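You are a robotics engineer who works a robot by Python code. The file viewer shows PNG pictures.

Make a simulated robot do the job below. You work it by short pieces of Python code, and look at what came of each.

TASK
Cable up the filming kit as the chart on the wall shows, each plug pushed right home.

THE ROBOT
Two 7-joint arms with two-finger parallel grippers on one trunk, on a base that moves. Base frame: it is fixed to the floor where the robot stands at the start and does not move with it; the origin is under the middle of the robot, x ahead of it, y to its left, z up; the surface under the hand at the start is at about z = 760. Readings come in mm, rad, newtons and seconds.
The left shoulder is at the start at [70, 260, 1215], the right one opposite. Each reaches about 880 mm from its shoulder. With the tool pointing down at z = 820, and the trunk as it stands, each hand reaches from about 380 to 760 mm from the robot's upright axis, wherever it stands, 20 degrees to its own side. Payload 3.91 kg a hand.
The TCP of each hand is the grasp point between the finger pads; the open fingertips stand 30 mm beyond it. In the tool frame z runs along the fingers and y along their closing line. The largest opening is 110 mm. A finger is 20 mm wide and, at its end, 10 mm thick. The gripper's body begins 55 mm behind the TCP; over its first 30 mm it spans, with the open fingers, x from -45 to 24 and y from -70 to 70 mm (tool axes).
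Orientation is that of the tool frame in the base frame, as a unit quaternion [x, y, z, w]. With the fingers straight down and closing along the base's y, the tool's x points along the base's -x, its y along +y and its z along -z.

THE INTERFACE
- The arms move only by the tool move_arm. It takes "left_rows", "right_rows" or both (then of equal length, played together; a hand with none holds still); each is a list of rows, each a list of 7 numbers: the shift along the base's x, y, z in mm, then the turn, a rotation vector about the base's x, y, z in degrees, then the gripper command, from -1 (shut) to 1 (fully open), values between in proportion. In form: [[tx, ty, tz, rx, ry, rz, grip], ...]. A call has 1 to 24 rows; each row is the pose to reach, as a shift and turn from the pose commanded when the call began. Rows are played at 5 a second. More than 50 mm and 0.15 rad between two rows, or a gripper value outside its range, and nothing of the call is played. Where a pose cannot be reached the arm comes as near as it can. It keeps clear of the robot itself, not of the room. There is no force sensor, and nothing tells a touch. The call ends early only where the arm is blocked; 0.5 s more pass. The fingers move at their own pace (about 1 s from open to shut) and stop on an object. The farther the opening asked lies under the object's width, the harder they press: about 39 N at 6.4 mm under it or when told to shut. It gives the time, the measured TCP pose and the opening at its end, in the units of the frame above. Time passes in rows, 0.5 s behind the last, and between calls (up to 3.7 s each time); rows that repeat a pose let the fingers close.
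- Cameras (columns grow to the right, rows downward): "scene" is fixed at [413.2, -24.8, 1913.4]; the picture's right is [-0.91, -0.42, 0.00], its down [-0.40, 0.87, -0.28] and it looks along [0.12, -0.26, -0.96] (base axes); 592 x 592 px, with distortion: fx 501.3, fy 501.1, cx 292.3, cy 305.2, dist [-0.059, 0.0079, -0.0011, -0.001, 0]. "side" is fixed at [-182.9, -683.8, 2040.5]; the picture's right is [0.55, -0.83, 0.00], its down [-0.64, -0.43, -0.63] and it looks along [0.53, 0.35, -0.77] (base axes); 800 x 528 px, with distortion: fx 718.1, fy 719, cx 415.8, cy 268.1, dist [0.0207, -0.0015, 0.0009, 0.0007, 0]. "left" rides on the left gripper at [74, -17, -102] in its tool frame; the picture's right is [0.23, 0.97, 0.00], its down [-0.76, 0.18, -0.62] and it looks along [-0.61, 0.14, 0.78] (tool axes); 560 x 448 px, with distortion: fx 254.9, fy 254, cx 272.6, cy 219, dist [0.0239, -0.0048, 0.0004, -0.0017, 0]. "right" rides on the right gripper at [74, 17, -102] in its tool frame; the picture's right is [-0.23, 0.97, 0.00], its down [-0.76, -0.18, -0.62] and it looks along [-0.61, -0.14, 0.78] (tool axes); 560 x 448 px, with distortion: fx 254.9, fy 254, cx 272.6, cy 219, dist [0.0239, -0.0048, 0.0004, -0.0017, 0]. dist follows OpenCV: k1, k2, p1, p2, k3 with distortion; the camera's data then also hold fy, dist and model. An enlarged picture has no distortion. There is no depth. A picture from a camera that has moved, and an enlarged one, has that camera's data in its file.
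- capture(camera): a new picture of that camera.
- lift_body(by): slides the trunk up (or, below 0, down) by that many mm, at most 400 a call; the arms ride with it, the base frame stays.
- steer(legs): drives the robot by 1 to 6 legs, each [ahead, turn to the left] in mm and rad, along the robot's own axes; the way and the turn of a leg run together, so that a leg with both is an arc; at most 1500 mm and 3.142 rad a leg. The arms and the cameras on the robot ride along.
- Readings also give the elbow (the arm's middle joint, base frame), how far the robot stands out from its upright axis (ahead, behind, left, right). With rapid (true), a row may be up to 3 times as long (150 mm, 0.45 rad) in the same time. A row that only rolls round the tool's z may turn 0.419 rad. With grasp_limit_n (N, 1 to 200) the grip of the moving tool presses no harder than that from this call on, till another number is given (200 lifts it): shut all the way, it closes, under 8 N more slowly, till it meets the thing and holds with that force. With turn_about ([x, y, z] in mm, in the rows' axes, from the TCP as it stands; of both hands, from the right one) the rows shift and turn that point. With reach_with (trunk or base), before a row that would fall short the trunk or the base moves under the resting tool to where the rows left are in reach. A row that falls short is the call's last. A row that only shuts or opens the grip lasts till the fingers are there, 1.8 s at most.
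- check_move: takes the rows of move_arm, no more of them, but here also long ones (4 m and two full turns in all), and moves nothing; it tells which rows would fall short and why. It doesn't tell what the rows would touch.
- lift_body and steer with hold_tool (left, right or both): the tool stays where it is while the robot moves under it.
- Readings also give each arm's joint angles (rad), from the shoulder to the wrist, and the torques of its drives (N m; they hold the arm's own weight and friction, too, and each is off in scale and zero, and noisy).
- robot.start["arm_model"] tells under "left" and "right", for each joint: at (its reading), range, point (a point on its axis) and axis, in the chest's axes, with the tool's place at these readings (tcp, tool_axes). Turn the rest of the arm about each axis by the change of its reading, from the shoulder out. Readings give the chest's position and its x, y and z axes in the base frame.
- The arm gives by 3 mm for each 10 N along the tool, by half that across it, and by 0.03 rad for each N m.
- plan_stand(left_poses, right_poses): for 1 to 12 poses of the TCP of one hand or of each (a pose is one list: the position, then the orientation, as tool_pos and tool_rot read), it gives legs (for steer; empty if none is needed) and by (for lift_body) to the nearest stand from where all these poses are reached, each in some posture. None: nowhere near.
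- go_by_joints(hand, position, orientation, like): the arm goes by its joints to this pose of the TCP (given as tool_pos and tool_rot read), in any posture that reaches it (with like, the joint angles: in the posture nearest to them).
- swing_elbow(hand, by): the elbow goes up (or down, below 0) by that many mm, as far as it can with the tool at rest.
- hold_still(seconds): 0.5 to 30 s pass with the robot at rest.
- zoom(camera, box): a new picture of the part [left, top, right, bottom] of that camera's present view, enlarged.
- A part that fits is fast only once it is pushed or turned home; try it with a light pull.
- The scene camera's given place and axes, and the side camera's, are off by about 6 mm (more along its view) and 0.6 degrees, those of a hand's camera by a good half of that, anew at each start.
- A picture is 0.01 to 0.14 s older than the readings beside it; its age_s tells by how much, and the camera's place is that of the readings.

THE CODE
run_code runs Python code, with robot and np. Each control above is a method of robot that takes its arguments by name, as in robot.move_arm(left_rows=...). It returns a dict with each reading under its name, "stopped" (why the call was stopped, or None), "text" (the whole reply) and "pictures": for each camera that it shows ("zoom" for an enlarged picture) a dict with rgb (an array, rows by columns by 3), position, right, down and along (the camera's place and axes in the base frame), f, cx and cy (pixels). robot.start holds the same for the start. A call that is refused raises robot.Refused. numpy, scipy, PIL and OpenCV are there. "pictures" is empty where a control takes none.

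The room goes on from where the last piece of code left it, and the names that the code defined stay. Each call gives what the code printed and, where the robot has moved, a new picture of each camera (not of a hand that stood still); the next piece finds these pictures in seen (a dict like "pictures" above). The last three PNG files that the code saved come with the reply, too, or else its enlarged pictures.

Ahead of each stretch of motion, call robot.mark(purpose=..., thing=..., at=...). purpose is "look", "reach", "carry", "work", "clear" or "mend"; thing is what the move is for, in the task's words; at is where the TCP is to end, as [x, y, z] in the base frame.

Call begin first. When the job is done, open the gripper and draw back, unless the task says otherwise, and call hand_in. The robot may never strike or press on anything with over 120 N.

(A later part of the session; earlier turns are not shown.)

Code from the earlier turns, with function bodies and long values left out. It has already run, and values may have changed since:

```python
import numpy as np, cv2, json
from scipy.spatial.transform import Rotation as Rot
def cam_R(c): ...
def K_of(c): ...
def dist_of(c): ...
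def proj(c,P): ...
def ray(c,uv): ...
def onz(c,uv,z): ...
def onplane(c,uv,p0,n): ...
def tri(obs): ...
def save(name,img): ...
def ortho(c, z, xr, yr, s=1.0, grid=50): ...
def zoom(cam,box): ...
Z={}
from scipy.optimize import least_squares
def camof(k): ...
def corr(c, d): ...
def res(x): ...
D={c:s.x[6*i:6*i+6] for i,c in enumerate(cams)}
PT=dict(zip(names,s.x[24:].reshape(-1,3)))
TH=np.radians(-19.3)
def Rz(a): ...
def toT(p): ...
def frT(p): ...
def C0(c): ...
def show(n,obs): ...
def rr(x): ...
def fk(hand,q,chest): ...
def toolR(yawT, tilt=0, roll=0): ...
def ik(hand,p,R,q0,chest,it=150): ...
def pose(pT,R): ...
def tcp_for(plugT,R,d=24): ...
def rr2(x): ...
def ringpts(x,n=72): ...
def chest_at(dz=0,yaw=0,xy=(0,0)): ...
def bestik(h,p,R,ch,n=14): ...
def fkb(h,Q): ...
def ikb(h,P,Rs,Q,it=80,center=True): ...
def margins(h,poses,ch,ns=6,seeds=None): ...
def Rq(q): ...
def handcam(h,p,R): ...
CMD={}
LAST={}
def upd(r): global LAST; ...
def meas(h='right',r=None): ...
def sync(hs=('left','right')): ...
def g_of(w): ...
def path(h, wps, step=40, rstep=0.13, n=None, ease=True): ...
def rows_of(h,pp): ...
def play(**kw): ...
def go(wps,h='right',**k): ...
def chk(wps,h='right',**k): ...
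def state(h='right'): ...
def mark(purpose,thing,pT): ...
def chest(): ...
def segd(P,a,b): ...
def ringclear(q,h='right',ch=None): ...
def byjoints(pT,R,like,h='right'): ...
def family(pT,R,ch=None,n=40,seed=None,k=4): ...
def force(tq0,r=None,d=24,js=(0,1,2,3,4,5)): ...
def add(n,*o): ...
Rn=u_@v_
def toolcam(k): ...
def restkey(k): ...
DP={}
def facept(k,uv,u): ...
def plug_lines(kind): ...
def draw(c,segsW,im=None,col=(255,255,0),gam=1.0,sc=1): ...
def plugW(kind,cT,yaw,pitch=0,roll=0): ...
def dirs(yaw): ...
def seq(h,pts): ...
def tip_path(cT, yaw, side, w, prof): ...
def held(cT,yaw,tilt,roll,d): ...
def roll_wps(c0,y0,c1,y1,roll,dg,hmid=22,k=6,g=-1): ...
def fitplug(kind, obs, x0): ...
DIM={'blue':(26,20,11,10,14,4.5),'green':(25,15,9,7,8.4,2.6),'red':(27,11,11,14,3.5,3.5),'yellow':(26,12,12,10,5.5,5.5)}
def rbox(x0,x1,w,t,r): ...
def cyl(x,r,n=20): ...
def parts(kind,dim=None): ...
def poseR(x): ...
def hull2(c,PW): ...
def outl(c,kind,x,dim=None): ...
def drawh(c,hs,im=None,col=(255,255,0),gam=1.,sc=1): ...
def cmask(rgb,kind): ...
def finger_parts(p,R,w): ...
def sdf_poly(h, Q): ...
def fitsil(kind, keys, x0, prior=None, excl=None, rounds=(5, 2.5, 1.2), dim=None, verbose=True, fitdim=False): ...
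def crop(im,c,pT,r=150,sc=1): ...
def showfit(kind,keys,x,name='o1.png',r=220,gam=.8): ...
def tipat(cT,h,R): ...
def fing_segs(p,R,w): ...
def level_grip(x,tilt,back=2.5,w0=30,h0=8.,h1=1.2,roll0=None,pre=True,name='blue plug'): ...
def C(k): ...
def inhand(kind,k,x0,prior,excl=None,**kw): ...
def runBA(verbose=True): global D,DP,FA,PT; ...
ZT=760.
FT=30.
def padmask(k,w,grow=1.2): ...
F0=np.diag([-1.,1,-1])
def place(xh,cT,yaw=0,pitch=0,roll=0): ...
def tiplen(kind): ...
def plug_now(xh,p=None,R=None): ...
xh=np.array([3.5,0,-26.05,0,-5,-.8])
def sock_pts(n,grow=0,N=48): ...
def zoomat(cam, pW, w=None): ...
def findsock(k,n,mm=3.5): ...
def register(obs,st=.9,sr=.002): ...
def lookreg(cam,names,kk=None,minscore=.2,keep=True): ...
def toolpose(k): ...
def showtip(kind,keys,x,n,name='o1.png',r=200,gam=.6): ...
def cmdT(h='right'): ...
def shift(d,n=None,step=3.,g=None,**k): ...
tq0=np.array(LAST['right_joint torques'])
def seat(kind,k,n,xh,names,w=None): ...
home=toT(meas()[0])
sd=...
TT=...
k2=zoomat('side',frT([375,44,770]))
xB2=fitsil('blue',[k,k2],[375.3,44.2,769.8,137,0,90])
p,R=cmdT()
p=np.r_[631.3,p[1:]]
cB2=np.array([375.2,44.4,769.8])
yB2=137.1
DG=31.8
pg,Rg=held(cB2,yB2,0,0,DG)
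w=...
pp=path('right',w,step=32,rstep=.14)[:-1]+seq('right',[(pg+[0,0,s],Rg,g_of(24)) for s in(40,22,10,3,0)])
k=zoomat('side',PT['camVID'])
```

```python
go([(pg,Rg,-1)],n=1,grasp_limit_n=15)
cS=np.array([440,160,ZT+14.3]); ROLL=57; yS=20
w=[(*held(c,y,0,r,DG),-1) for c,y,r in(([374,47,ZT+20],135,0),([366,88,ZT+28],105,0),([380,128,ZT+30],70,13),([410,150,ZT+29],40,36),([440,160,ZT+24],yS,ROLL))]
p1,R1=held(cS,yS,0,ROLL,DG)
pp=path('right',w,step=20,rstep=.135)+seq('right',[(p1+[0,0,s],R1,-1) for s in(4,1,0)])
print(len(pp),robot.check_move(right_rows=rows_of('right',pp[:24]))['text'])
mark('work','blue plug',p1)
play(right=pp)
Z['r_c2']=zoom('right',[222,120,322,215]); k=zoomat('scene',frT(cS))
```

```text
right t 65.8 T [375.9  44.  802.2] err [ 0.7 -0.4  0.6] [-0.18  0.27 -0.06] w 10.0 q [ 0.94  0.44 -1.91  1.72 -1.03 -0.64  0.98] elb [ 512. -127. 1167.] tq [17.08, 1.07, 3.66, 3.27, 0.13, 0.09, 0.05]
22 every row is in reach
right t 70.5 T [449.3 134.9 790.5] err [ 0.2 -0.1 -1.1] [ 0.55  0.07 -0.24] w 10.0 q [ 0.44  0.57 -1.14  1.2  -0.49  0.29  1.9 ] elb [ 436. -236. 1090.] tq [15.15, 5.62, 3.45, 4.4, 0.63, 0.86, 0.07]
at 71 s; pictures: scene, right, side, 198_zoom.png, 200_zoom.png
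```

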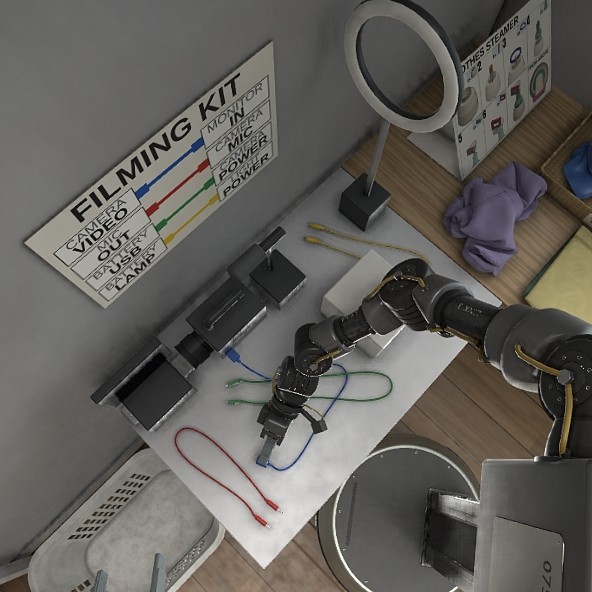

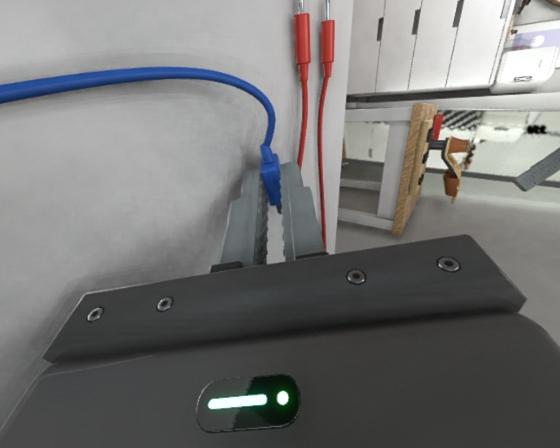

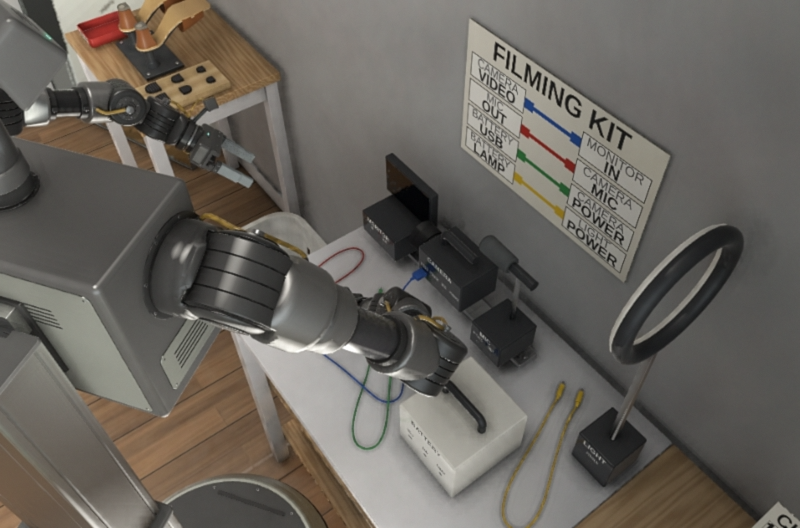

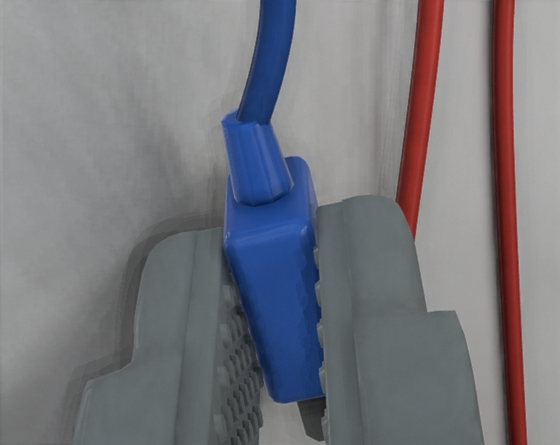

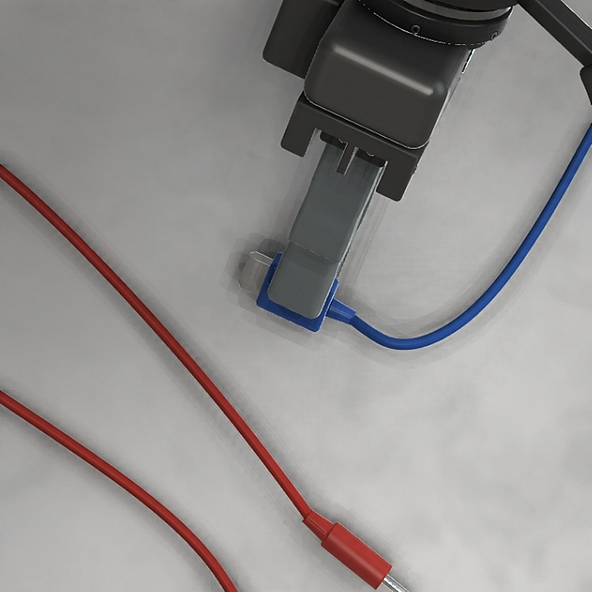

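```python
d,n=dirs(yS); o=-n
mark('clear','blue plug',p1+o*24)
up=np.array([0,0,1.])
pp=seq('right',[(p1+up*1,R1,g_of(15)),(p1+up*1.5,R1,g_of(15)),(p1+up*1.5,R1,g_of(15)),(p1+o*12+up*1.5,R1,g_of(15)),(p1+o*24+up*4,R1,g_of(15))])
play(right=pp)
k1=zoomat('scene',frT(cS)); k2=zoomat('left',frT(cS)); Z['l_c3']=zoom('left',[320,20,540,240])
```

```text
right t 72.1 T [456.2 112.2 794.9] err [-1.2 -0.2 -0.7] [ 0.55  0.07 -0.24] w 15.1 q [ 0.43  0.62 -1.13  1.22 -0.5   0.31  1.9 ] elb [ 436. -254. 1098.] tq [14.9, 6.65, 3.63, 3.83, 0.58, 0.94, 0.05]
at 72 s; pictures: scene, right, side, 204_zoom.png, 206_zoom.png, 207_zoom.png
```

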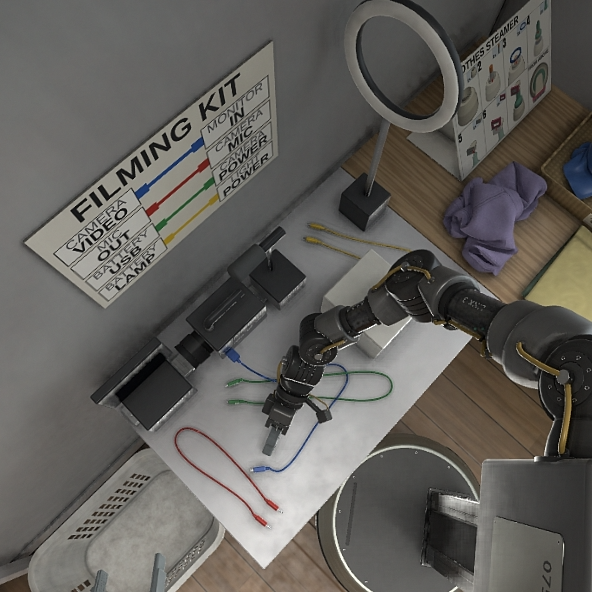

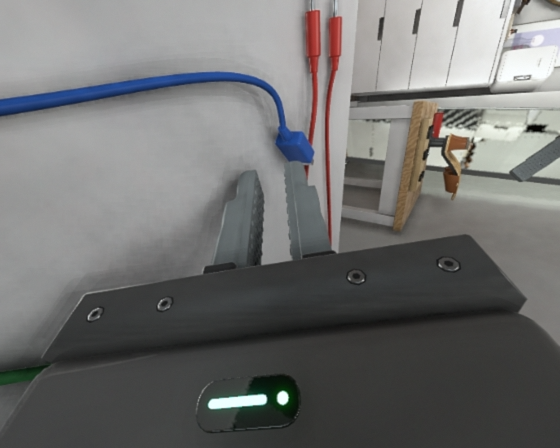

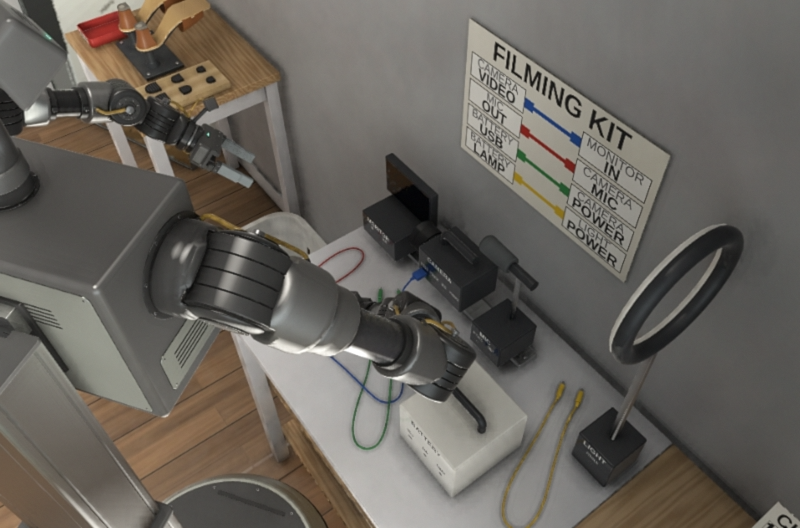

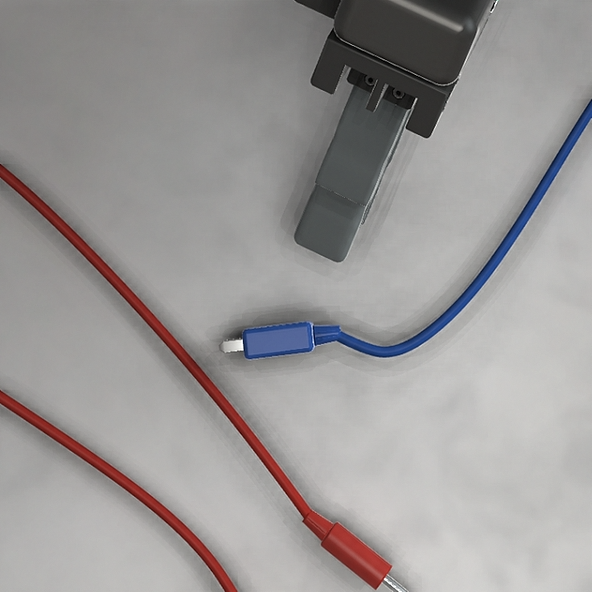

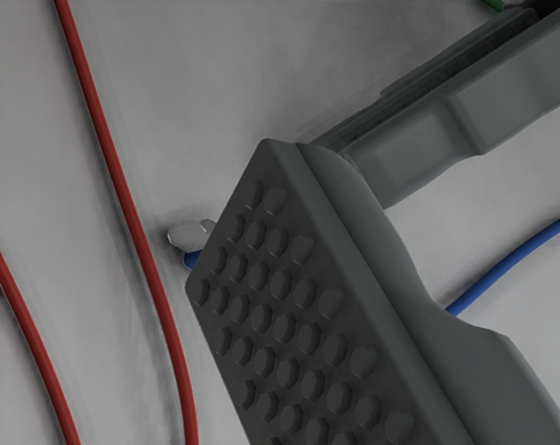

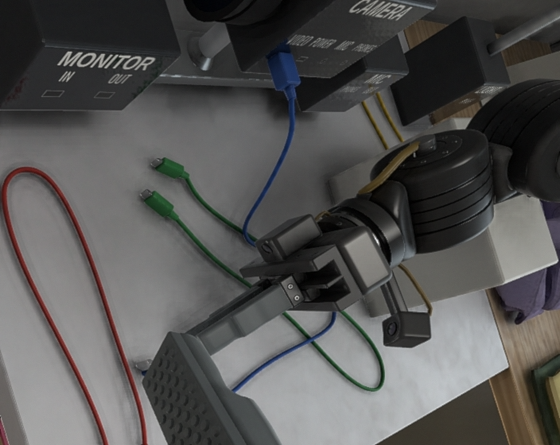

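```python
Z['sc_c3']=zoom('scene',[215,335,365,485]); Z['side_c3']=zoom('side',[300,320,460,426]); Z['l_c4']=zoom('left',[400,40,500,190])
```

```text
at 72 s; pictures: 209_zoom.png, 210_zoom.png, 211_zoom.png
```

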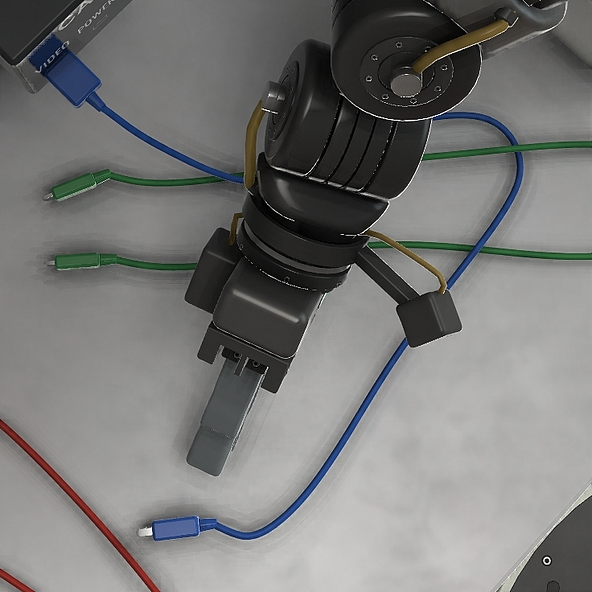

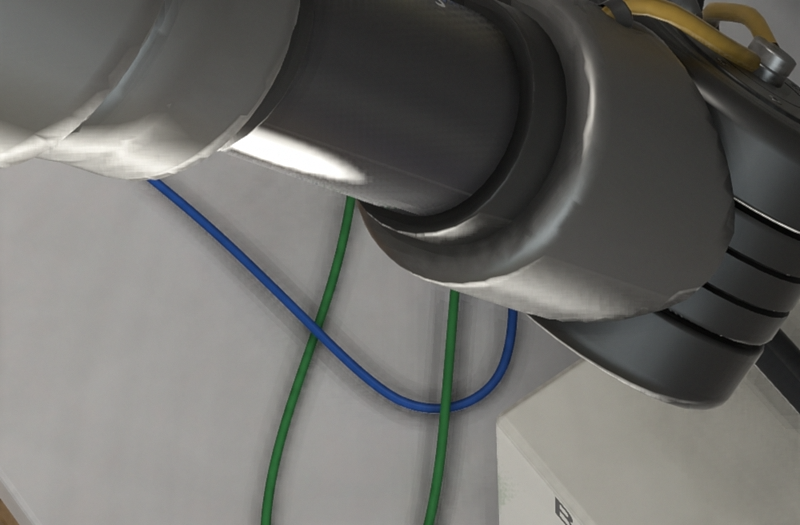

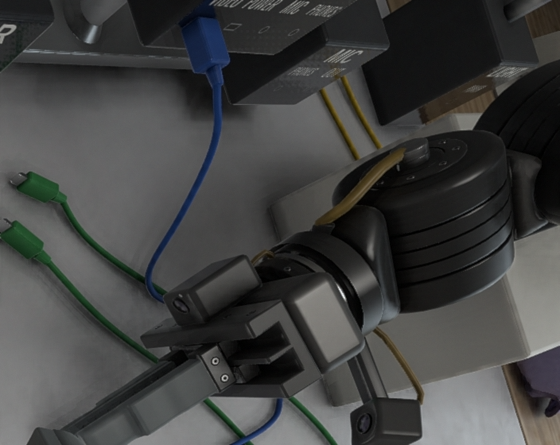

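```python
def leftR(yaw,pitch,roll):
    # left tool looking back along the plug axis; roll 0: camera on top, closing line level
    A=Rz(TH)@poseR([0,0,0,yaw,pitch,roll]); z=-A[:,0]; x=A[:,2]; return np.array([x,np.cross(z,x),z]).T
qL=np.array(LAST['left_joint angles']); print(qL)
sdL=[qL,np.array([.8,.6,-1.2,1.5,-.2,.6,-1.8]),np.array([.5,.4,-.8,1.4,.3,.9,-1.5])]
sdR=[np.array([1.0,.4,-1.7,1.5,-1.0,-.5,1.1]),np.array([1.2,.2,-1.9,1.2,-1.0,-.3,1.3])]
for dz,cz in((80,880),(80,930),(170,930),(170,980)):
  for c2 in([430,150],[430,60]):
    for yw in(105,125,145):
        ch=chest_at(dz,.262); c=np.array([*c2,cz],float); d,n=dirs(yw)
        ps=[(frT(c+d*(44+b)),leftR(yw,0,r)) for r,b in((0,0),(90,0),(-90,0),(0,50))]
        m,Q,pts=margins('left',ps,ch,seeds=sdL)
        R=toolR(yw,10); mr,Qr,_=margins('right',[(frT(tcp_for(c,R,24)),R)],ch,seeds=sdR)
        print(dz,c,yw,'L',np.round(m,2),np.round(Q[0],2),np.round(toT(pts[0,3])),'R',np.round(mr,2))
```

```text
[ 1.14   0.515 -1.618  1.168 -0.471  0.356 -1.868]
80 [430. 150. 880.] 105 L [0.52 0.48 0.12 0.51] [ 0.92  0.19 -1.79  1.02 -0.    1.   -2.29] [ 131.  457. 1063.] R [0.49]
80 [430. 150. 880.] 125 L [ 0.68  0.73 -1.    0.68] [ 0.79  0.35 -1.71  1.37  0.17  0.54 -2.32] [  65.  481. 1033.] R [0.5]
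80 [430. 150. 880.] 145 L [ 0.57 -1.   -1.    0.54] [ 0.63  0.38 -1.71  1.57  0.43  0.15 -2.43] [  23.  465. 1000.] R [0.49]
80 [430.  60. 880.] 105 L [ 0.5   0.49 -1.    0.59] [ 0.87  0.09 -1.78  1.1  -0.03  0.82 -2.33] [ 144.  421. 1046.] R [0.32]
80 [430.  60. 880.] 125 L [ 0.62 -1.   -1.    0.61] [ 0.73  0.22 -1.74  1.4   0.19  0.38 -2.38] [  85.  437. 1012.] R [0.36]
80 [430.  60. 880.] 145 L [ 0.5  -1.   -1.    0.46] [ 0.6   0.21 -1.8   1.54  0.53  0.02 -2.5 ] [ 52. 412. 980.] R [0.4]
80 [430. 150. 930.] 105 L [ 0.67  0.66 -1.    0.72] [ 0.98  0.27 -1.71  1.23 -0.1   0.89 -2.29] [ 123.  487. 1083.] R [0.45]
80 [430. 150. 930.] 125 L [ 0.7   0.78 -1.    0.69] [ 0.83  0.41 -1.66  1.54  0.09  0.43 -2.3 ] [  59.  504. 1051.] R [0.49]
80 [430. 150. 930.] 145 L [ 0.56 -1.   -1.    0.53] [ 0.68  0.42 -1.67  1.74  0.38  0.03 -2.44] [  22.  485. 1015.] R [0.49]
80 [430.  60. 930.] 105 L [ 0.56  0.55 -1.    0.66] [ 0.92  0.16 -1.71  1.29 -0.1   0.7  -2.31] [ 140.  448. 1063.] R [0.22]
80 [430.  60. 930.] 125 L [ 0.64  0.65 -1.    0.63] [ 0.78  0.27 -1.69  1.58  0.13  0.25 -2.36] [  85.  458. 1027.] R [0.27]
80 [430.  60. 930.] 145 L [ 0.48 -1.   -1.    0.43] [ 0.66  0.24 -1.79  1.72  0.5  -0.11 -2.52] [ 59. 431. 994.] R [0.31]
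170 [430. 150. 930.] 105 L [ 0.3   0.27 -1.    0.28] [ 0.86  0.11 -1.83  0.8   0.05  1.13 -2.29] [ 138.  423. 1133.] R [0.5]
170 [430. 150. 930.] 125 L [ 0.69  0.68 -1.    0.68] [ 0.74  0.29 -1.74  1.2   0.22  0.64 -2.32] [  70.  458. 1107.] R [0.51]
170 [430. 150. 930.] 145 L [ 0.59  0.71 -1.    0.56] [ 0.59  0.33 -1.72  1.41  0.46  0.26 -2.41] [  24.  444. 1076.] R [0.5]
170 [430.  60. 930.] 105 L [ 0.4   0.37 -0.2   0.44] [ 0.82  0.02 -1.83  0.9   0.03  0.94 -2.33] [ 147.  390. 1121.] R [0.41]
170 [430.  60. 930.] 125 L [ 0.57  0.57 -1.    0.62] [ 0.68  0.17 -1.75  1.24  0.21  0.49 -2.39] [  84.  414. 1087.] R [0.45]
170 [430.  60. 930.] 145 L [ 0.53  0.58 -1.    0.49] [ 0.55  0.17 -1.8   1.38  0.54  0.14 -2.47] [  48.  391. 1059.] R [0.49]
170 [430. 150. 980.] 105 L [0.57 0.53 0.06 0.56] [ 0.94  0.21 -1.78  1.07 -0.02  0.98 -2.29] [ 130.  464. 1157.] R [0.49]
170 [430. 150. 980.] 125 L [ 0.68  0.75 -1.    0.68] [ 0.8   0.36 -1.7   1.41  0.15  0.52 -2.32] [  64.  486. 1127.] R [0.49]
170 [430. 150. 980.] 145 L [ 0.57  0.76 -1.    0.54] [ 0.64  0.39 -1.7   1.6   0.42  0.13 -2.43] [  22.  469. 1093.] R [0.49]
170 [430.  60. 980.] 105 L [ 0.51  0.5  -1.    0.6 ] [ 0.88  0.11 -1.77  1.14 -0.04  0.79 -2.33] [ 143.  427. 1140.] R [0.3]
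170 [430.  60. 980.] 125 L [ 0.63  0.62 -1.    0.61] [ 0.74  0.23 -1.73  1.44  0.18  0.35 -2.37] [  85.  442. 1105.] R [0.34]
170 [430.  60. 980.] 145 L [ 0.5   0.62 -1.    0.45] [ 0.61  0.22 -1.8   1.58  0.53 -0.01 -2.5 ] [  54.  416. 1073.] R [0.38]
at 72 s; pictures: none, as the robot has not moved
```

```python
k3=zoomat('right',frT([430,175,770]))
c0=toT(onz(C(k1),(280,339),779.6)); print(c0)
xB2=fitsil('blue',[k1,k3],[c0[0],c0[1],769.8,48,0,90],prior=[5,5,1,10,3,10]); showfit('blue',[k1,k3],xB2)
TILT=10; yw=xB2[3]; d,n=dirs(yw)
def grasp_pose(x,tilt,back=3.,hc=1.2):
    # fingers' lowest corner hc above the table, finger centre 'back' behind the body's middle at the axis height
    d,n=dirs(x[3]); R=toolR(x[3],tilt); s,c=np.sin(np.radians(tilt)),np.cos(np.radians(tilt))
    h=hc+10*abs(s); a=np.array(x[:3])-d*back; return tipat(a+d*(a[2]-ZT-h)*s/c,h,R),R
pg,Rg=grasp_pose(xB2,TILT,back=3.5,hc=3.5); print(pg,(frT(xB2[:3])-frT(pg))@Rg)
hov=toT(frT(pg)-Rg[:,2]*22)+[0,0,90]
p,R=cmdT()
w=[(p+[0,0,22],toolR(22,0,50),g_of(18)),(hov,Rg,g_of(26))]
chk(w)
mark('mend','blue plug',pg)
go(w,step=25)
r=upd(robot.lift_body(by=-90)); 
for h in CMD: CMD[h]=(CMD[h][0]+[0,0,-90],CMD[h][1]); state(h)
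```

```text
[434.219 175.188 779.6  ]
blue [433.87 175.29 770.76  50.57   0.    89.39] dim [25.7 19.6 10.5] {'sc_a20': (207, 0.22), 'r_a22': (177, 0.1)}
[428.962 169.32  794.781] [-3.447  0.    24.998]
10 every row is in reach
right t 74.9 T [427.  165.7 905.8] err [ 0.5 -0.7 -0.6] [0.24 0.15 0.09] w 26.9 q [ 0.99  0.33 -1.5   1.7  -1.39 -0.71  2.55] elb [ 513.  -80. 1186.] tq [20.86, 0.33, 5.35, 2.92, 0.28, 0.05, 0.02]
left t 76.6 T [457.9 456.8 885.9] err [-2.1  1.8  0.9] [ 0.02 -0.07  0.14] w 109.9 q [ 1.14  0.52 -1.62  1.17 -0.47  0.36 -1.86] elb [  80.  561. 1153.] tq [23.44, 1.68, 7.83, 1.47, 1.32, 0.52, 0.01]
right t 76.6 T [426.7 164.5 816.3] err [ 0.2 -1.9 -0.1] [0.3  0.06 0.09] w 24.9 q [ 1.    0.33 -1.52  1.71 -1.38 -0.7   2.56] elb [ 515.  -76. 1100.] tq [20.24, -0.6, 5.01, 2.84, 0.32, -0.13, 0.02]
at 77 s; pictures: scene, right, left, side, o1.png
```

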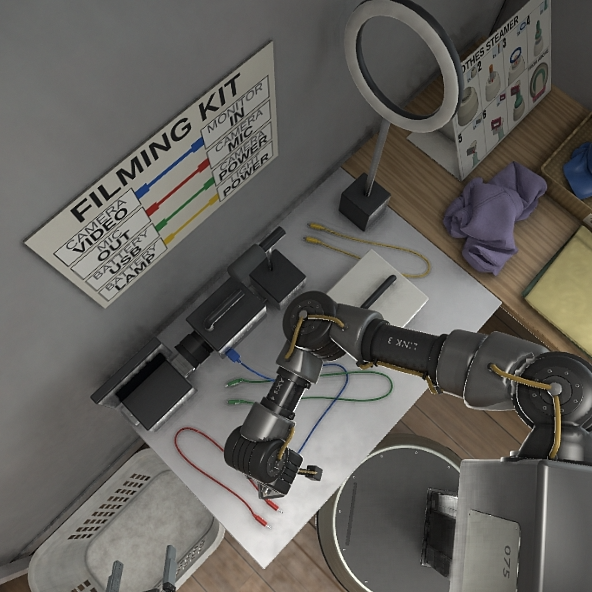

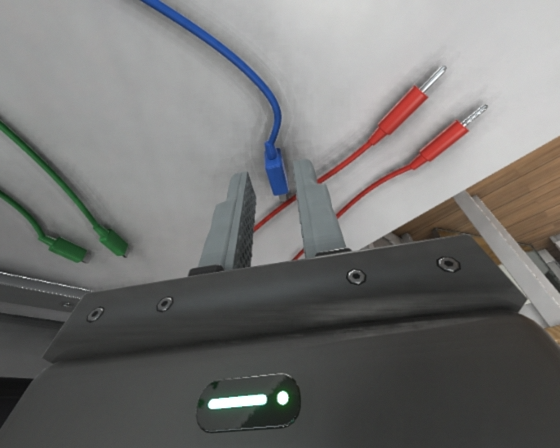

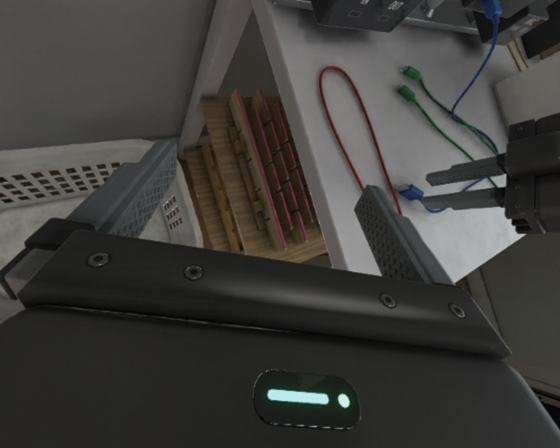

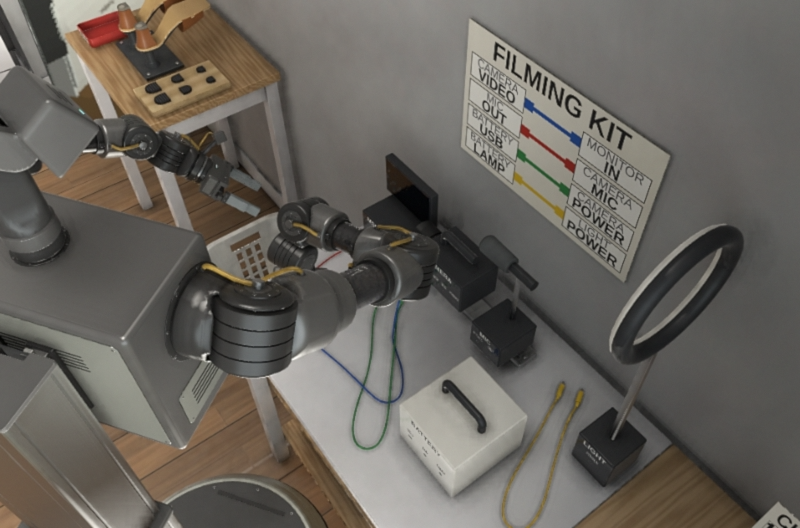

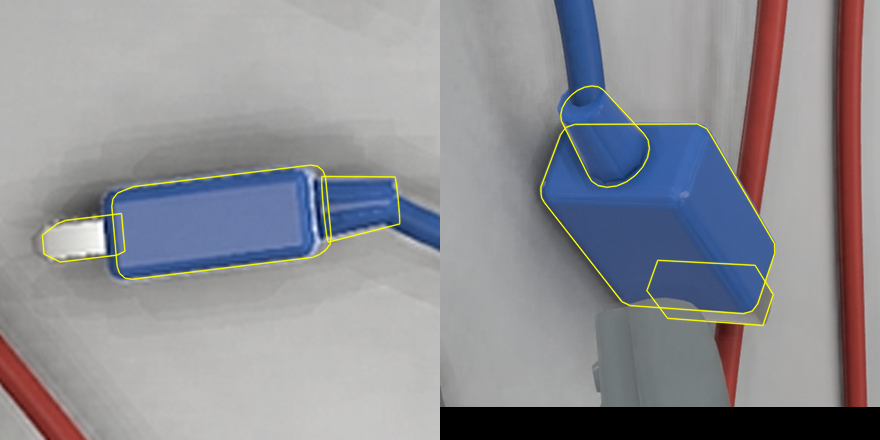

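```python
Z['r_red1']=zoom('right',[365,55,500,175]); Z['r_gr2']=zoom('right',[35,205,145,285])
kk=zoomat('right',frT(xB2[:3])); xB2=fitsil('blue',[kk],xB2*[1,1,0,1,0,0]+[0,0,769.8,0,0,90],prior=[5,5,.1,10,.2,.5],rounds=(3,1.5))
pg,Rg=grasp_pose(xB2,TILT,back=3.5,hc=3.5)
mark('reach','blue plug',pg)
play(right=seq('right',[(toT(frT(pg)-Rg[:,2]*s),Rg,g_of(24)) for s in(14,6,1.5,0)]))
go([(pg,Rg,-1)],n=1,grasp_limit_n=200)
xh=np.array([3.5,0,-25,0,-TILT,90]); print(plug_now(xh))
HO=np.array([430,150,900.]); yH=112
def lpose(cT,yaw,dist,roll=0,pitch=0): 
    return np.array(cT)+poseR([0,0,0,yaw,pitch,0])[:,0]*dist, leftR(yaw,pitch,roll)
DL=DIM['blue'][0]/2+1.6+FT
wr=[(*place(xh,xB2[:3]+[0,0,25],xB2[3]+3,0,90),-1),(*place(xh,HO,yH,0,90),-1)]
wl=[(*lpose(HO,yH,DL+110),g_of(40)),(*lpose(HO,yH,DL+35),g_of(20))]
n=max(len(path('right',wr,step=25)),len(path('left',wl,step=30)))
pr=path('right',wr,n=n,step=25); pl=path('left',wl,n=n,step=30)
print(n,robot.check_move(left_rows=rows_of('left',pl),right_rows=rows_of('right',pr))['text'])
```

```text
blue [435.04 175.9  769.8   49.73  -0.    88.49] dim [25.7 19.6 10.5] {'r_a23': (174, 0.15)}
right t 77.6 T [429.7 168.4 795.6] err [-0.2 -1.5  0.8] [0.18 0.14 0.2 ] w 24.5 q [ 1.01  0.32 -1.6   1.64 -1.26 -0.68  2.5 ] elb [ 513.  -72. 1099.] tq [20.3, -0.11, 5.19, 3.02, 0.33, -0.11, 0.03]
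right t 78.4 T [429.9 168.5 795.5] err [-0.1 -1.3  0.7] [0.18 0.14 0.2 ] w 9.9 q [ 1.01  0.32 -1.6   1.64 -1.26 -0.68  2.5 ] elb [ 513.  -72. 1099.] tq [20.72, -0.56, 5.18, 2.97, 0.28, -0.05, 0.06]
[434.807 174.58  771.495  49.93    0.052  90.221]
11 every row is in reach
at 78 s; pictures: scene, right, side, 218_zoom.png, 219_zoom.png, 221_zoom.png
```

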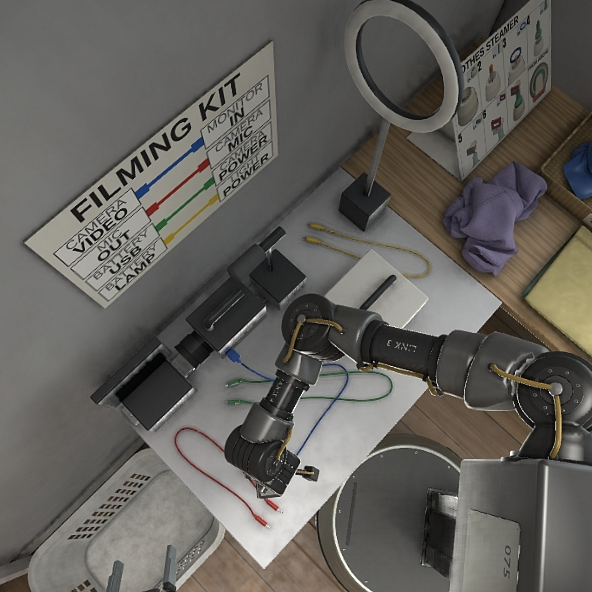

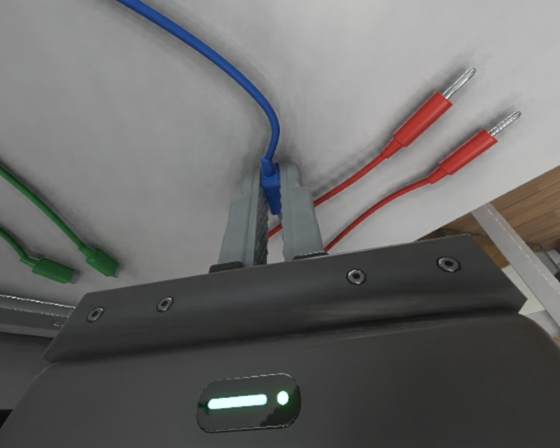

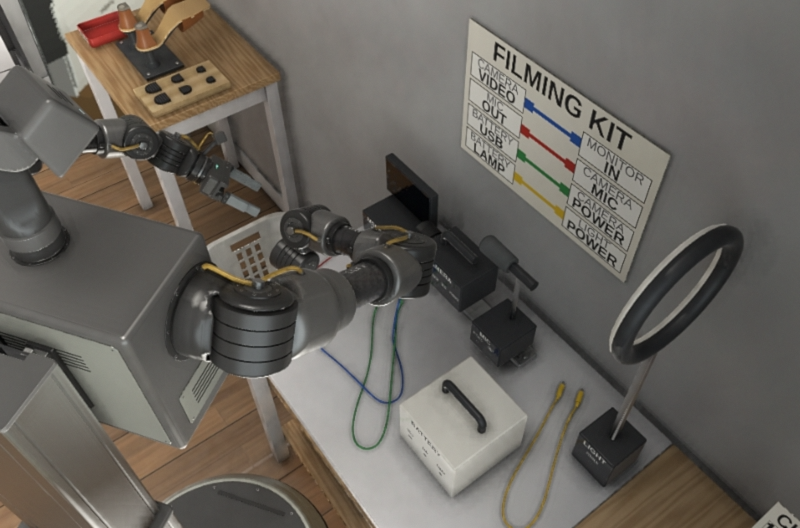

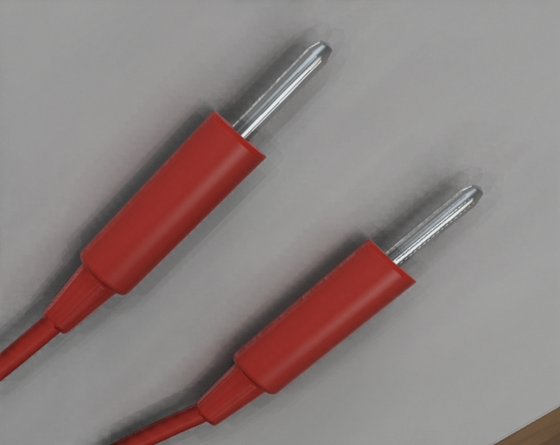

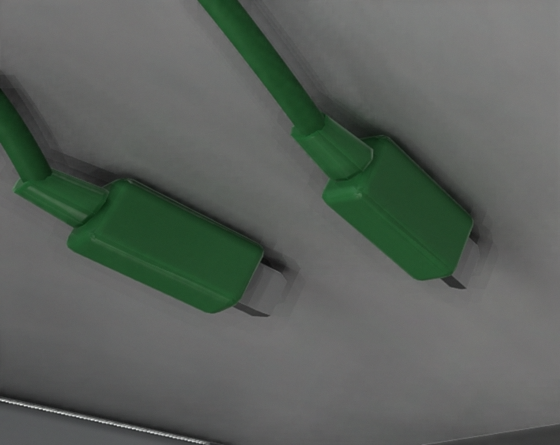

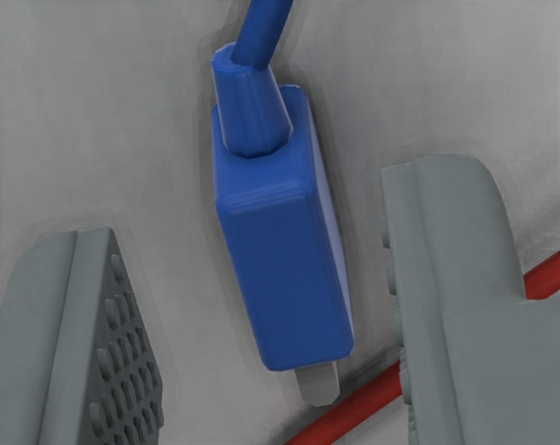

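```python
mark('carry','blue plug to the left hand',wr[-1][0])
play(left=pl,right=pr)
kl=zoomat('left',frT(HO),w=120); Z['r_h1']=zoom('right',[215,135,335,260])
```

```text
left t 81.1 T [398.3 223.1 901.4] err [-1.9 -0.6  1.4] [-0.07  0.03  0.11] w 20.2 q [ 0.87  0.36 -1.65  1.26 -0.1   0.83 -2.37] elb [  82.  499. 1061.] tq [19.76, 0.51, 7.61, 4.18, 1.19, 0.58, 0.02]
right t 81.1 T [434.1 142.4 923.3] err [ 1.2 -0.4 -0.7] [-0.19  0.45  0.11] w 9.7 q [ 1.39  0.46 -1.73  1.98 -1.23 -0.26  1.67] elb [ 573.  -96. 1228.] tq [21.56, 0.09, 5.88, 1.04, 0.36, 0.07, 0.1]
at 81 s; pictures: scene, right, left, side, 228_zoom.png, 229_zoom.png
```

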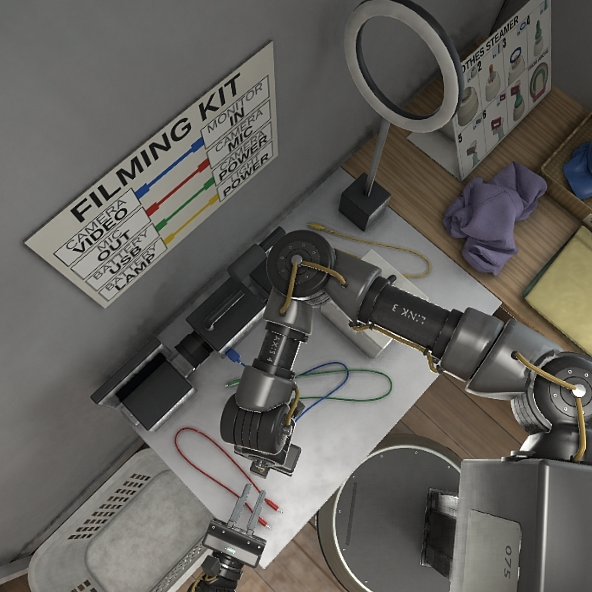

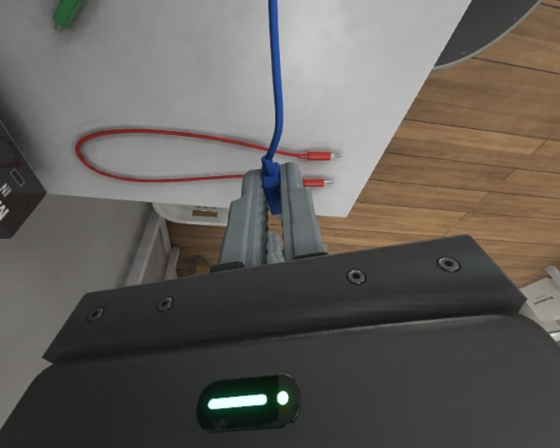

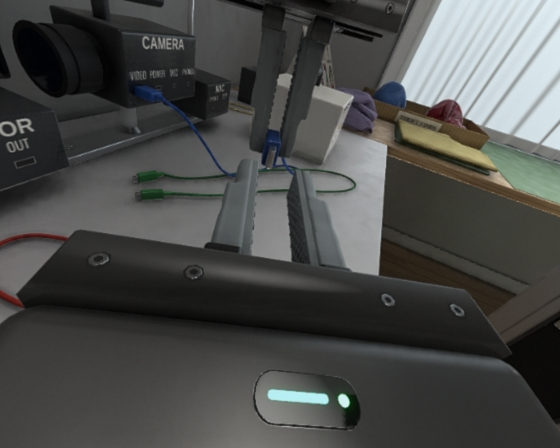

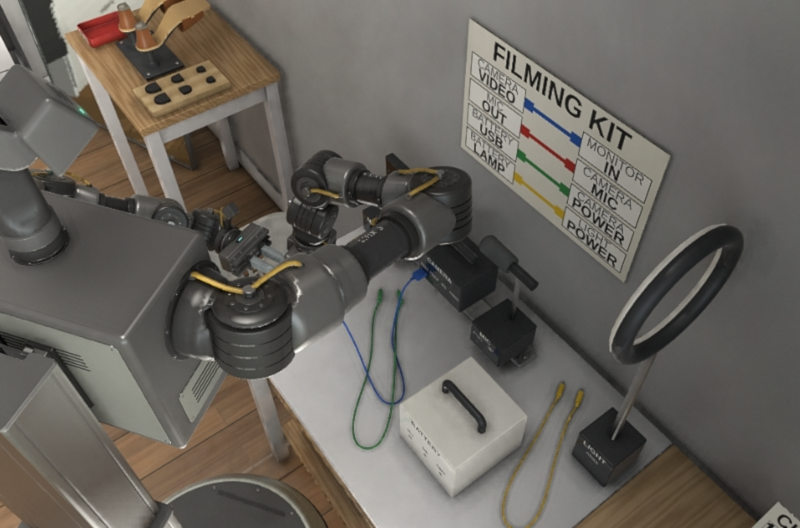

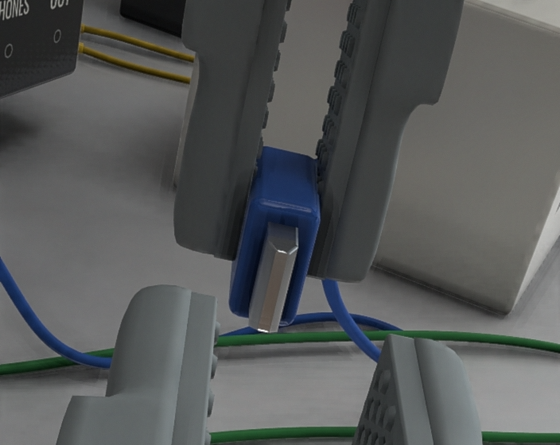

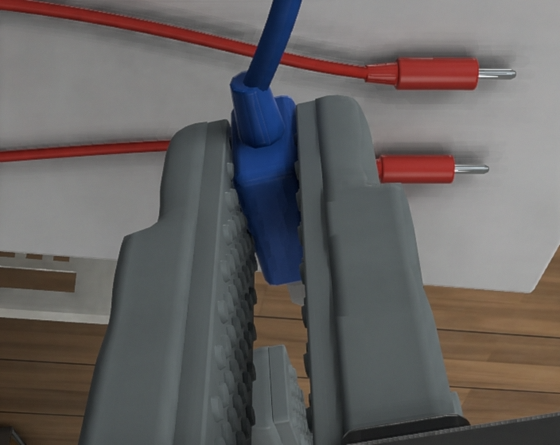

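```python
RnL=Rn*np.array([[-1,1,1],[1,-1,1],[1,-1,1]]); print(RnL)
def toolcam(k):
    c=dict(Z[k]); L=camof(k)=='left'; c['position']=np.array([74,-17 if L else 17,-101.5]); c['right'],c['down'],c['along']=RnL if L else Rn; return c
FOBL=[(kl,(217,296),1,-10.1),(kl,(390,335),1,10.1),('l_blue1',(155,43),1,54.95),('l_blue1',(96,153),-1,54.95),('l_b5',(172,323),1,54.95),('l_fing1',(115,299),1,54.95),('l_fing1',(73,378),-1,54.95)]
def rsl(d): return np.concatenate([(proj(corr(toolcam(k),d),[sx*FA[0],y+np.sign(y)*FA[2],FA[1]])[0]-uv)/2 for k,uv,sx,y in FOBL]+[(d-D['left'])/np.array([1.5,1.5,2.5,.002,.002,.002])])
s=least_squares(rsl,D['left'],x_scale=[1,1,1,.002,.002,.002]); print(s.x,D['left'],np.round(s.fun,1)); DLF=s.x
def C(k):
    if k[:2] in('T:','L:'):
        c=corr(toolcam(k[2:]),D['right'] if k[0]=='T' else DLF)
        # 'L:' frame: left tool at the origin, plug direction (toward the left hand) = +u, camera side up
        R=Rz(TH)@(F0 if k[0]=='T' else np.array([[0,0,1.],[0,1,0],[-1,0,0]]).T)
        o=dict(c); o['position']=R@c['position']; o['right'],o['down'],o['along']=cam_R(c)@R.T; return o
    return corr(Z[k],D[camof(k)]+DP.get(restkey(k),0))
ML=np.array([[0,0,-1.],[0,1,0],[1,0,0]]); print(np.allclose(ML,np.array([[0,0,1.],[0,1,0],[-1,0,0]]).T), np.round(Rz(TH).T@leftR(0,0,0),2))
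def inleft(xw):
    p,R=meas('left'); A=ML@R.T@Rz(TH); e=Rot.from_matrix(A@poseR(xw)).as_euler('ZYX',degrees=True); return np.r_[A@(xw[:3]-toT(p)),e[0],-e[1],e[2]]
xh1=inhand('blue','r_h1',[3.5,0,-26,0,-10,90],[10,.2,.3,.5,.5,.5],excl=padmask('r_h1',9.7),rounds=(2,1))
xl0=inleft(plug_now(xh1)); print('by kinematics',xl0)
Z['L:'+kl]=Z[kl]
xl=fitsil('blue',['L:'+kl],xl0,prior=[2,2,2,.5,1,.5],rounds=(3,1.5,.8),excl={'L:'+kl:[[(262,150),(232,262),(150,262),(200,100)],[(318,165),(308,280),(400,290),(400,100)],[(268,224),(298,228),(300,250),(280,333),(248,328)]]})
showtip('blue',['L:'+kl],xl,None,gam=.8)
```

```text
[[ 0.227  0.974 -0.   ]
 [-0.761  0.178 -0.624]
 [-0.607  0.142  0.782]]
[-1.416  1.009 -2.054 -0.001 -0.003 -0.004] [-1.705  0.952 -1.538 -0.001 -0.003 -0.004] [-0.1  0.6  0.8 -0.5  0.6 -1.  -0.5  1.2 -1.  -0.9  0.8 -0.1 -0.1  1.5  0.2  0.  -0.2  0.1  0.   0.1]
True [[ 0. -0. -1.]
 [ 0.  1.  0.]
 [ 1.  0.  0.]]
blue [  3.43   0.05 -26.04  -0.11 -10.01  90.01] dim [25.7 19.6 10.5] {'T:r_h1': (50, 0.07)}
by kinematics [-80.343  -2.525  -3.223  -0.105   0.039  90.461]
blue [-80.02  -0.98  -4.42  -2.55   0.03  90.48] dim [25.7 19.6 10.5] {'L:l_a24': (166, 0.08)}
at 81 s; pictures: o1.png
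```

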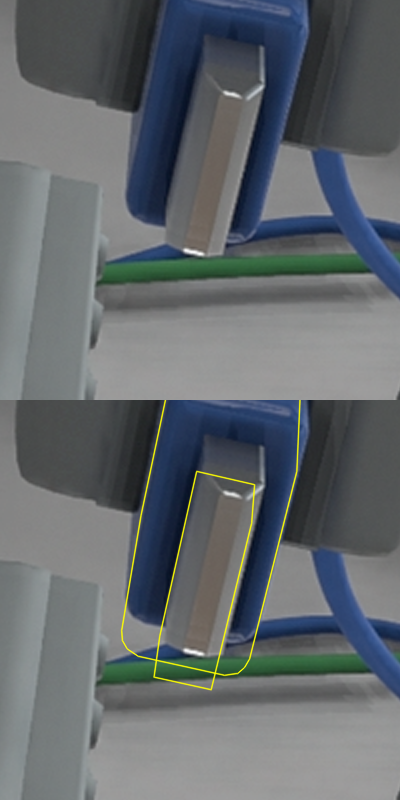

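```python
c=C('L:'+kl)
def ptfit(c,obs,x0,sig_,ps=(1.2,1.2,1.2)):
    R=poseR(x0)
    def rs(t): return np.r_[np.concatenate([(proj(c,frT(R@np.array(m)+t))[0]-uv)/sig_ for m,uv in obs]),(t-x0[:3])/ps]
    s=least_squares(rs,x0[:3]); print(np.round(s.x,2),np.round(s.fun,1)); return np.r_[s.x,x0[3:]]
Lh=12.85
# roll 90: plug +y is up
xl=ptfit(c,[((Lh,7,0),(283,226)),((Lh+9,5.9,0),(284,253)),((Lh+9,-5.9,0),(262,331)),((Lh-.5,9.3,0),(288,205))],xl0,2.)
im=drawh(c,outl(c,'blue',xl),gam=.8,sc=2); save('o1.png',crop(im,c,xl[:3]+[12,0,0],300,2))
```

```text
[-80.26  -1.47  -1.4 ] [ 0.1 -1.1 -1.1  1.3  1.4 -1.6 -0.7  1.5  0.1  0.9  1.5]
at 81 s; pictures: o1.png
```

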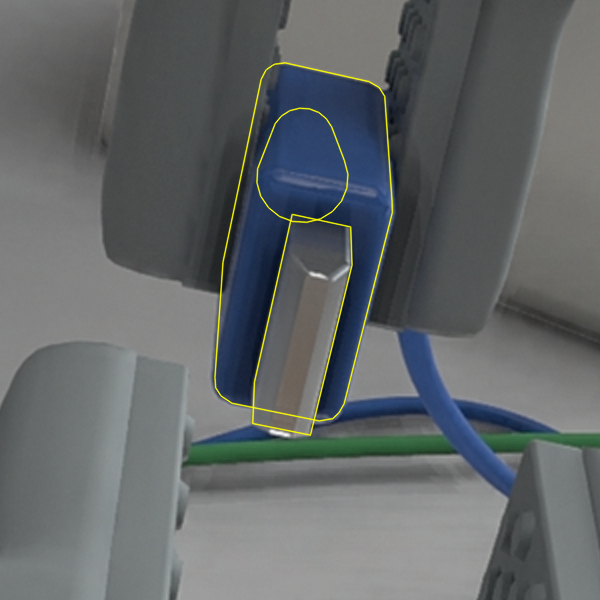

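```python
pL,RL=cmdT('left'); AL=Rz(TH).T@RL@ML.T   # L frame -> table frame
pL1=pL+AL@(xl[:3]-[-DL,0,0])
dH,nH=dirs(yH)
pp=seq('left',[(pL1+dH*s,RL,g_of(14)) for s in(24,12,5,1.5,0)])
print(robot.check_move(left_rows=rows_of('left',pp))['text'])
mark('reach','blue plug blade',pL1)
play(left=pp)
kl2=zoomat('left',frT(HO+dH*12),w=110); Z['r_h2']=zoom('right',[215,150,335,260])
Z['L:'+kl2]=Z[kl2]; c=C('L:'+kl2); xe=np.r_[-DL,0,0,xl[3:]]
save('o1.png',np.hstack([drawh(c,outl(c,'blue',xe),gam=.8)[:445],Z['r_h2']['rgb'][:445]]))
```

```text
every row is in reach
left t 82.7 T [414.7 192.7 898.3] err [-0.3  1.7 -0.3] [-0.19  0.17  0.16] w 14.2 q [ 0.87  0.29 -1.65  1.23 -0.09  0.79 -2.37] elb [ 101.  477. 1054.] tq [18.99, -1.51, 7.1, 3.79, 1.2, 0.79, 0.03]
at 83 s; pictures: scene, left, side, o1.png
```

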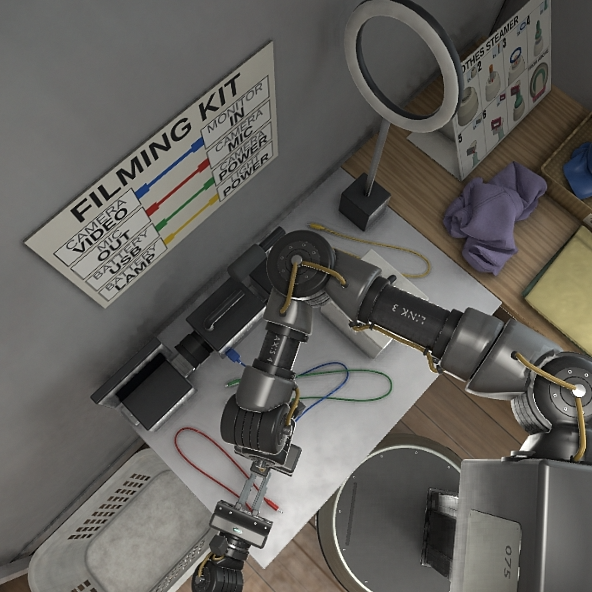

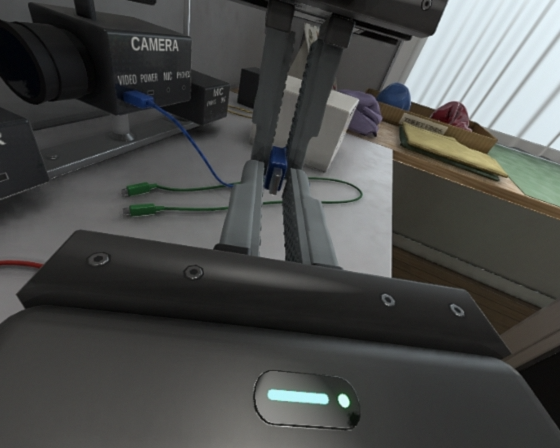

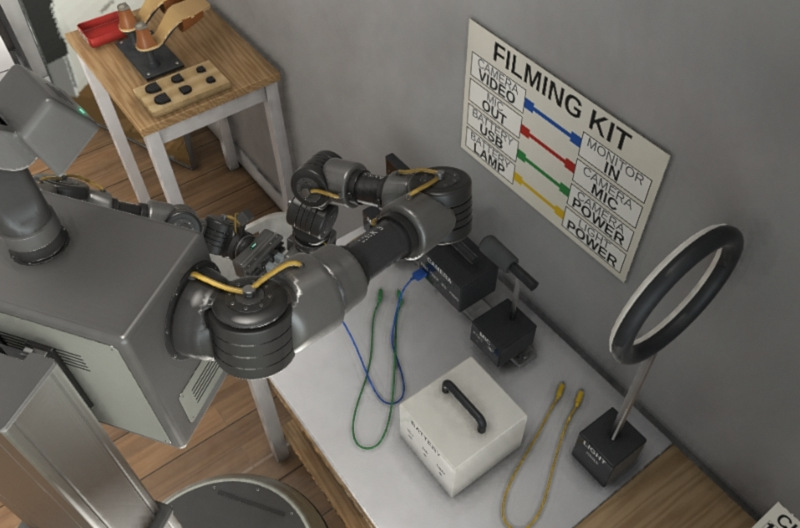

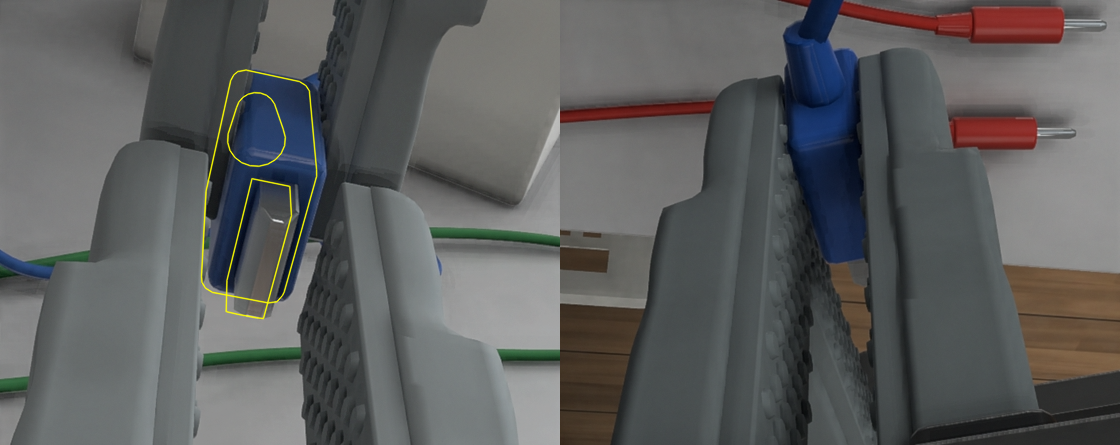

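```python
print('kin',inleft(plug_now(xh1)))
pL2=pL1-dH*.8+nH*.5
mark('work','blue plug, quarter turn',pL2)
go([(pL2,RL,g_of(9))],h='left',n=2); go([(pL2,RL,-1)],h='left',n=1,grasp_limit_n=200)
if 2.5<LAST['left_gripper_width']<6:
    pR,RR=cmdT()
    go([(pR,RR,g_of(32))],n=1)
    kl3=zoomat('left',frT(HO+dH*12),w=110)
    pp=seq('left',[(pL2,leftR(yH,0,r),-1) for r in(8,24,43,62,78,87,90)])
    print(robot.check_move(left_rows=rows_of('left',pp))['text'])
    play(left=pp)
    kl4=zoomat('left',frT(HO+dH*12),w=110); Z['r_h3']=zoom('right',[205,135,340,243])
```

```text
kin [-46.198   1.745  -0.443  -0.244   0.085  90.295]
left t 83.4 T [412.7 191.  897.6] err [-2.2  0.9 -1. ] [-0.11  0.14  0.22] w 9.5 q [ 0.86  0.3  -1.65  1.24 -0.09  0.78 -2.37] elb [  99.  478. 1055.] tq [19.31, -0.33, 7.07, 4.22, 1.27, 0.66, 0.02]
left t 84.0 T [412.5 190.2 897.9] err [-2.3  0.1 -0.7] [-0.04  0.11  0.16] w 3.5 q [ 0.86  0.3  -1.65  1.24 -0.09  0.78 -2.36] elb [  97.  480. 1054.] tq [19.95, -1.3, 7.28, 5.11, 1.19, 1.13, 0.05]
right t 84.8 T [434.3 142.  923.3] err [ 1.4 -0.8 -0.7] [-0.19  0.45  0.11] w 31.6 q [ 1.39  0.47 -1.73  1.98 -1.23 -0.26  1.67] elb [ 567.  -99. 1227.] tq [21.45, 0.31, 6.0, 1.24, 0.3, 0.14, 0.09]
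every row is in reach
left t 86.5 T [412.2 189.6 897.8] err [-2.6 -0.5 -0.8] [0.12 0.13 0.3 ] w 3.5 q [ 0.74  0.27 -1.29  1.2  -0.57  0.73 -1.11] elb [  82.  458. 1028.] tq [19.33, -2.22, 6.58, 5.29, 0.75, 0.94, 0.05]
at 87 s; pictures: scene, right, left, side, 241_zoom.png, 245_zoom.png, 246_zoom.png
```

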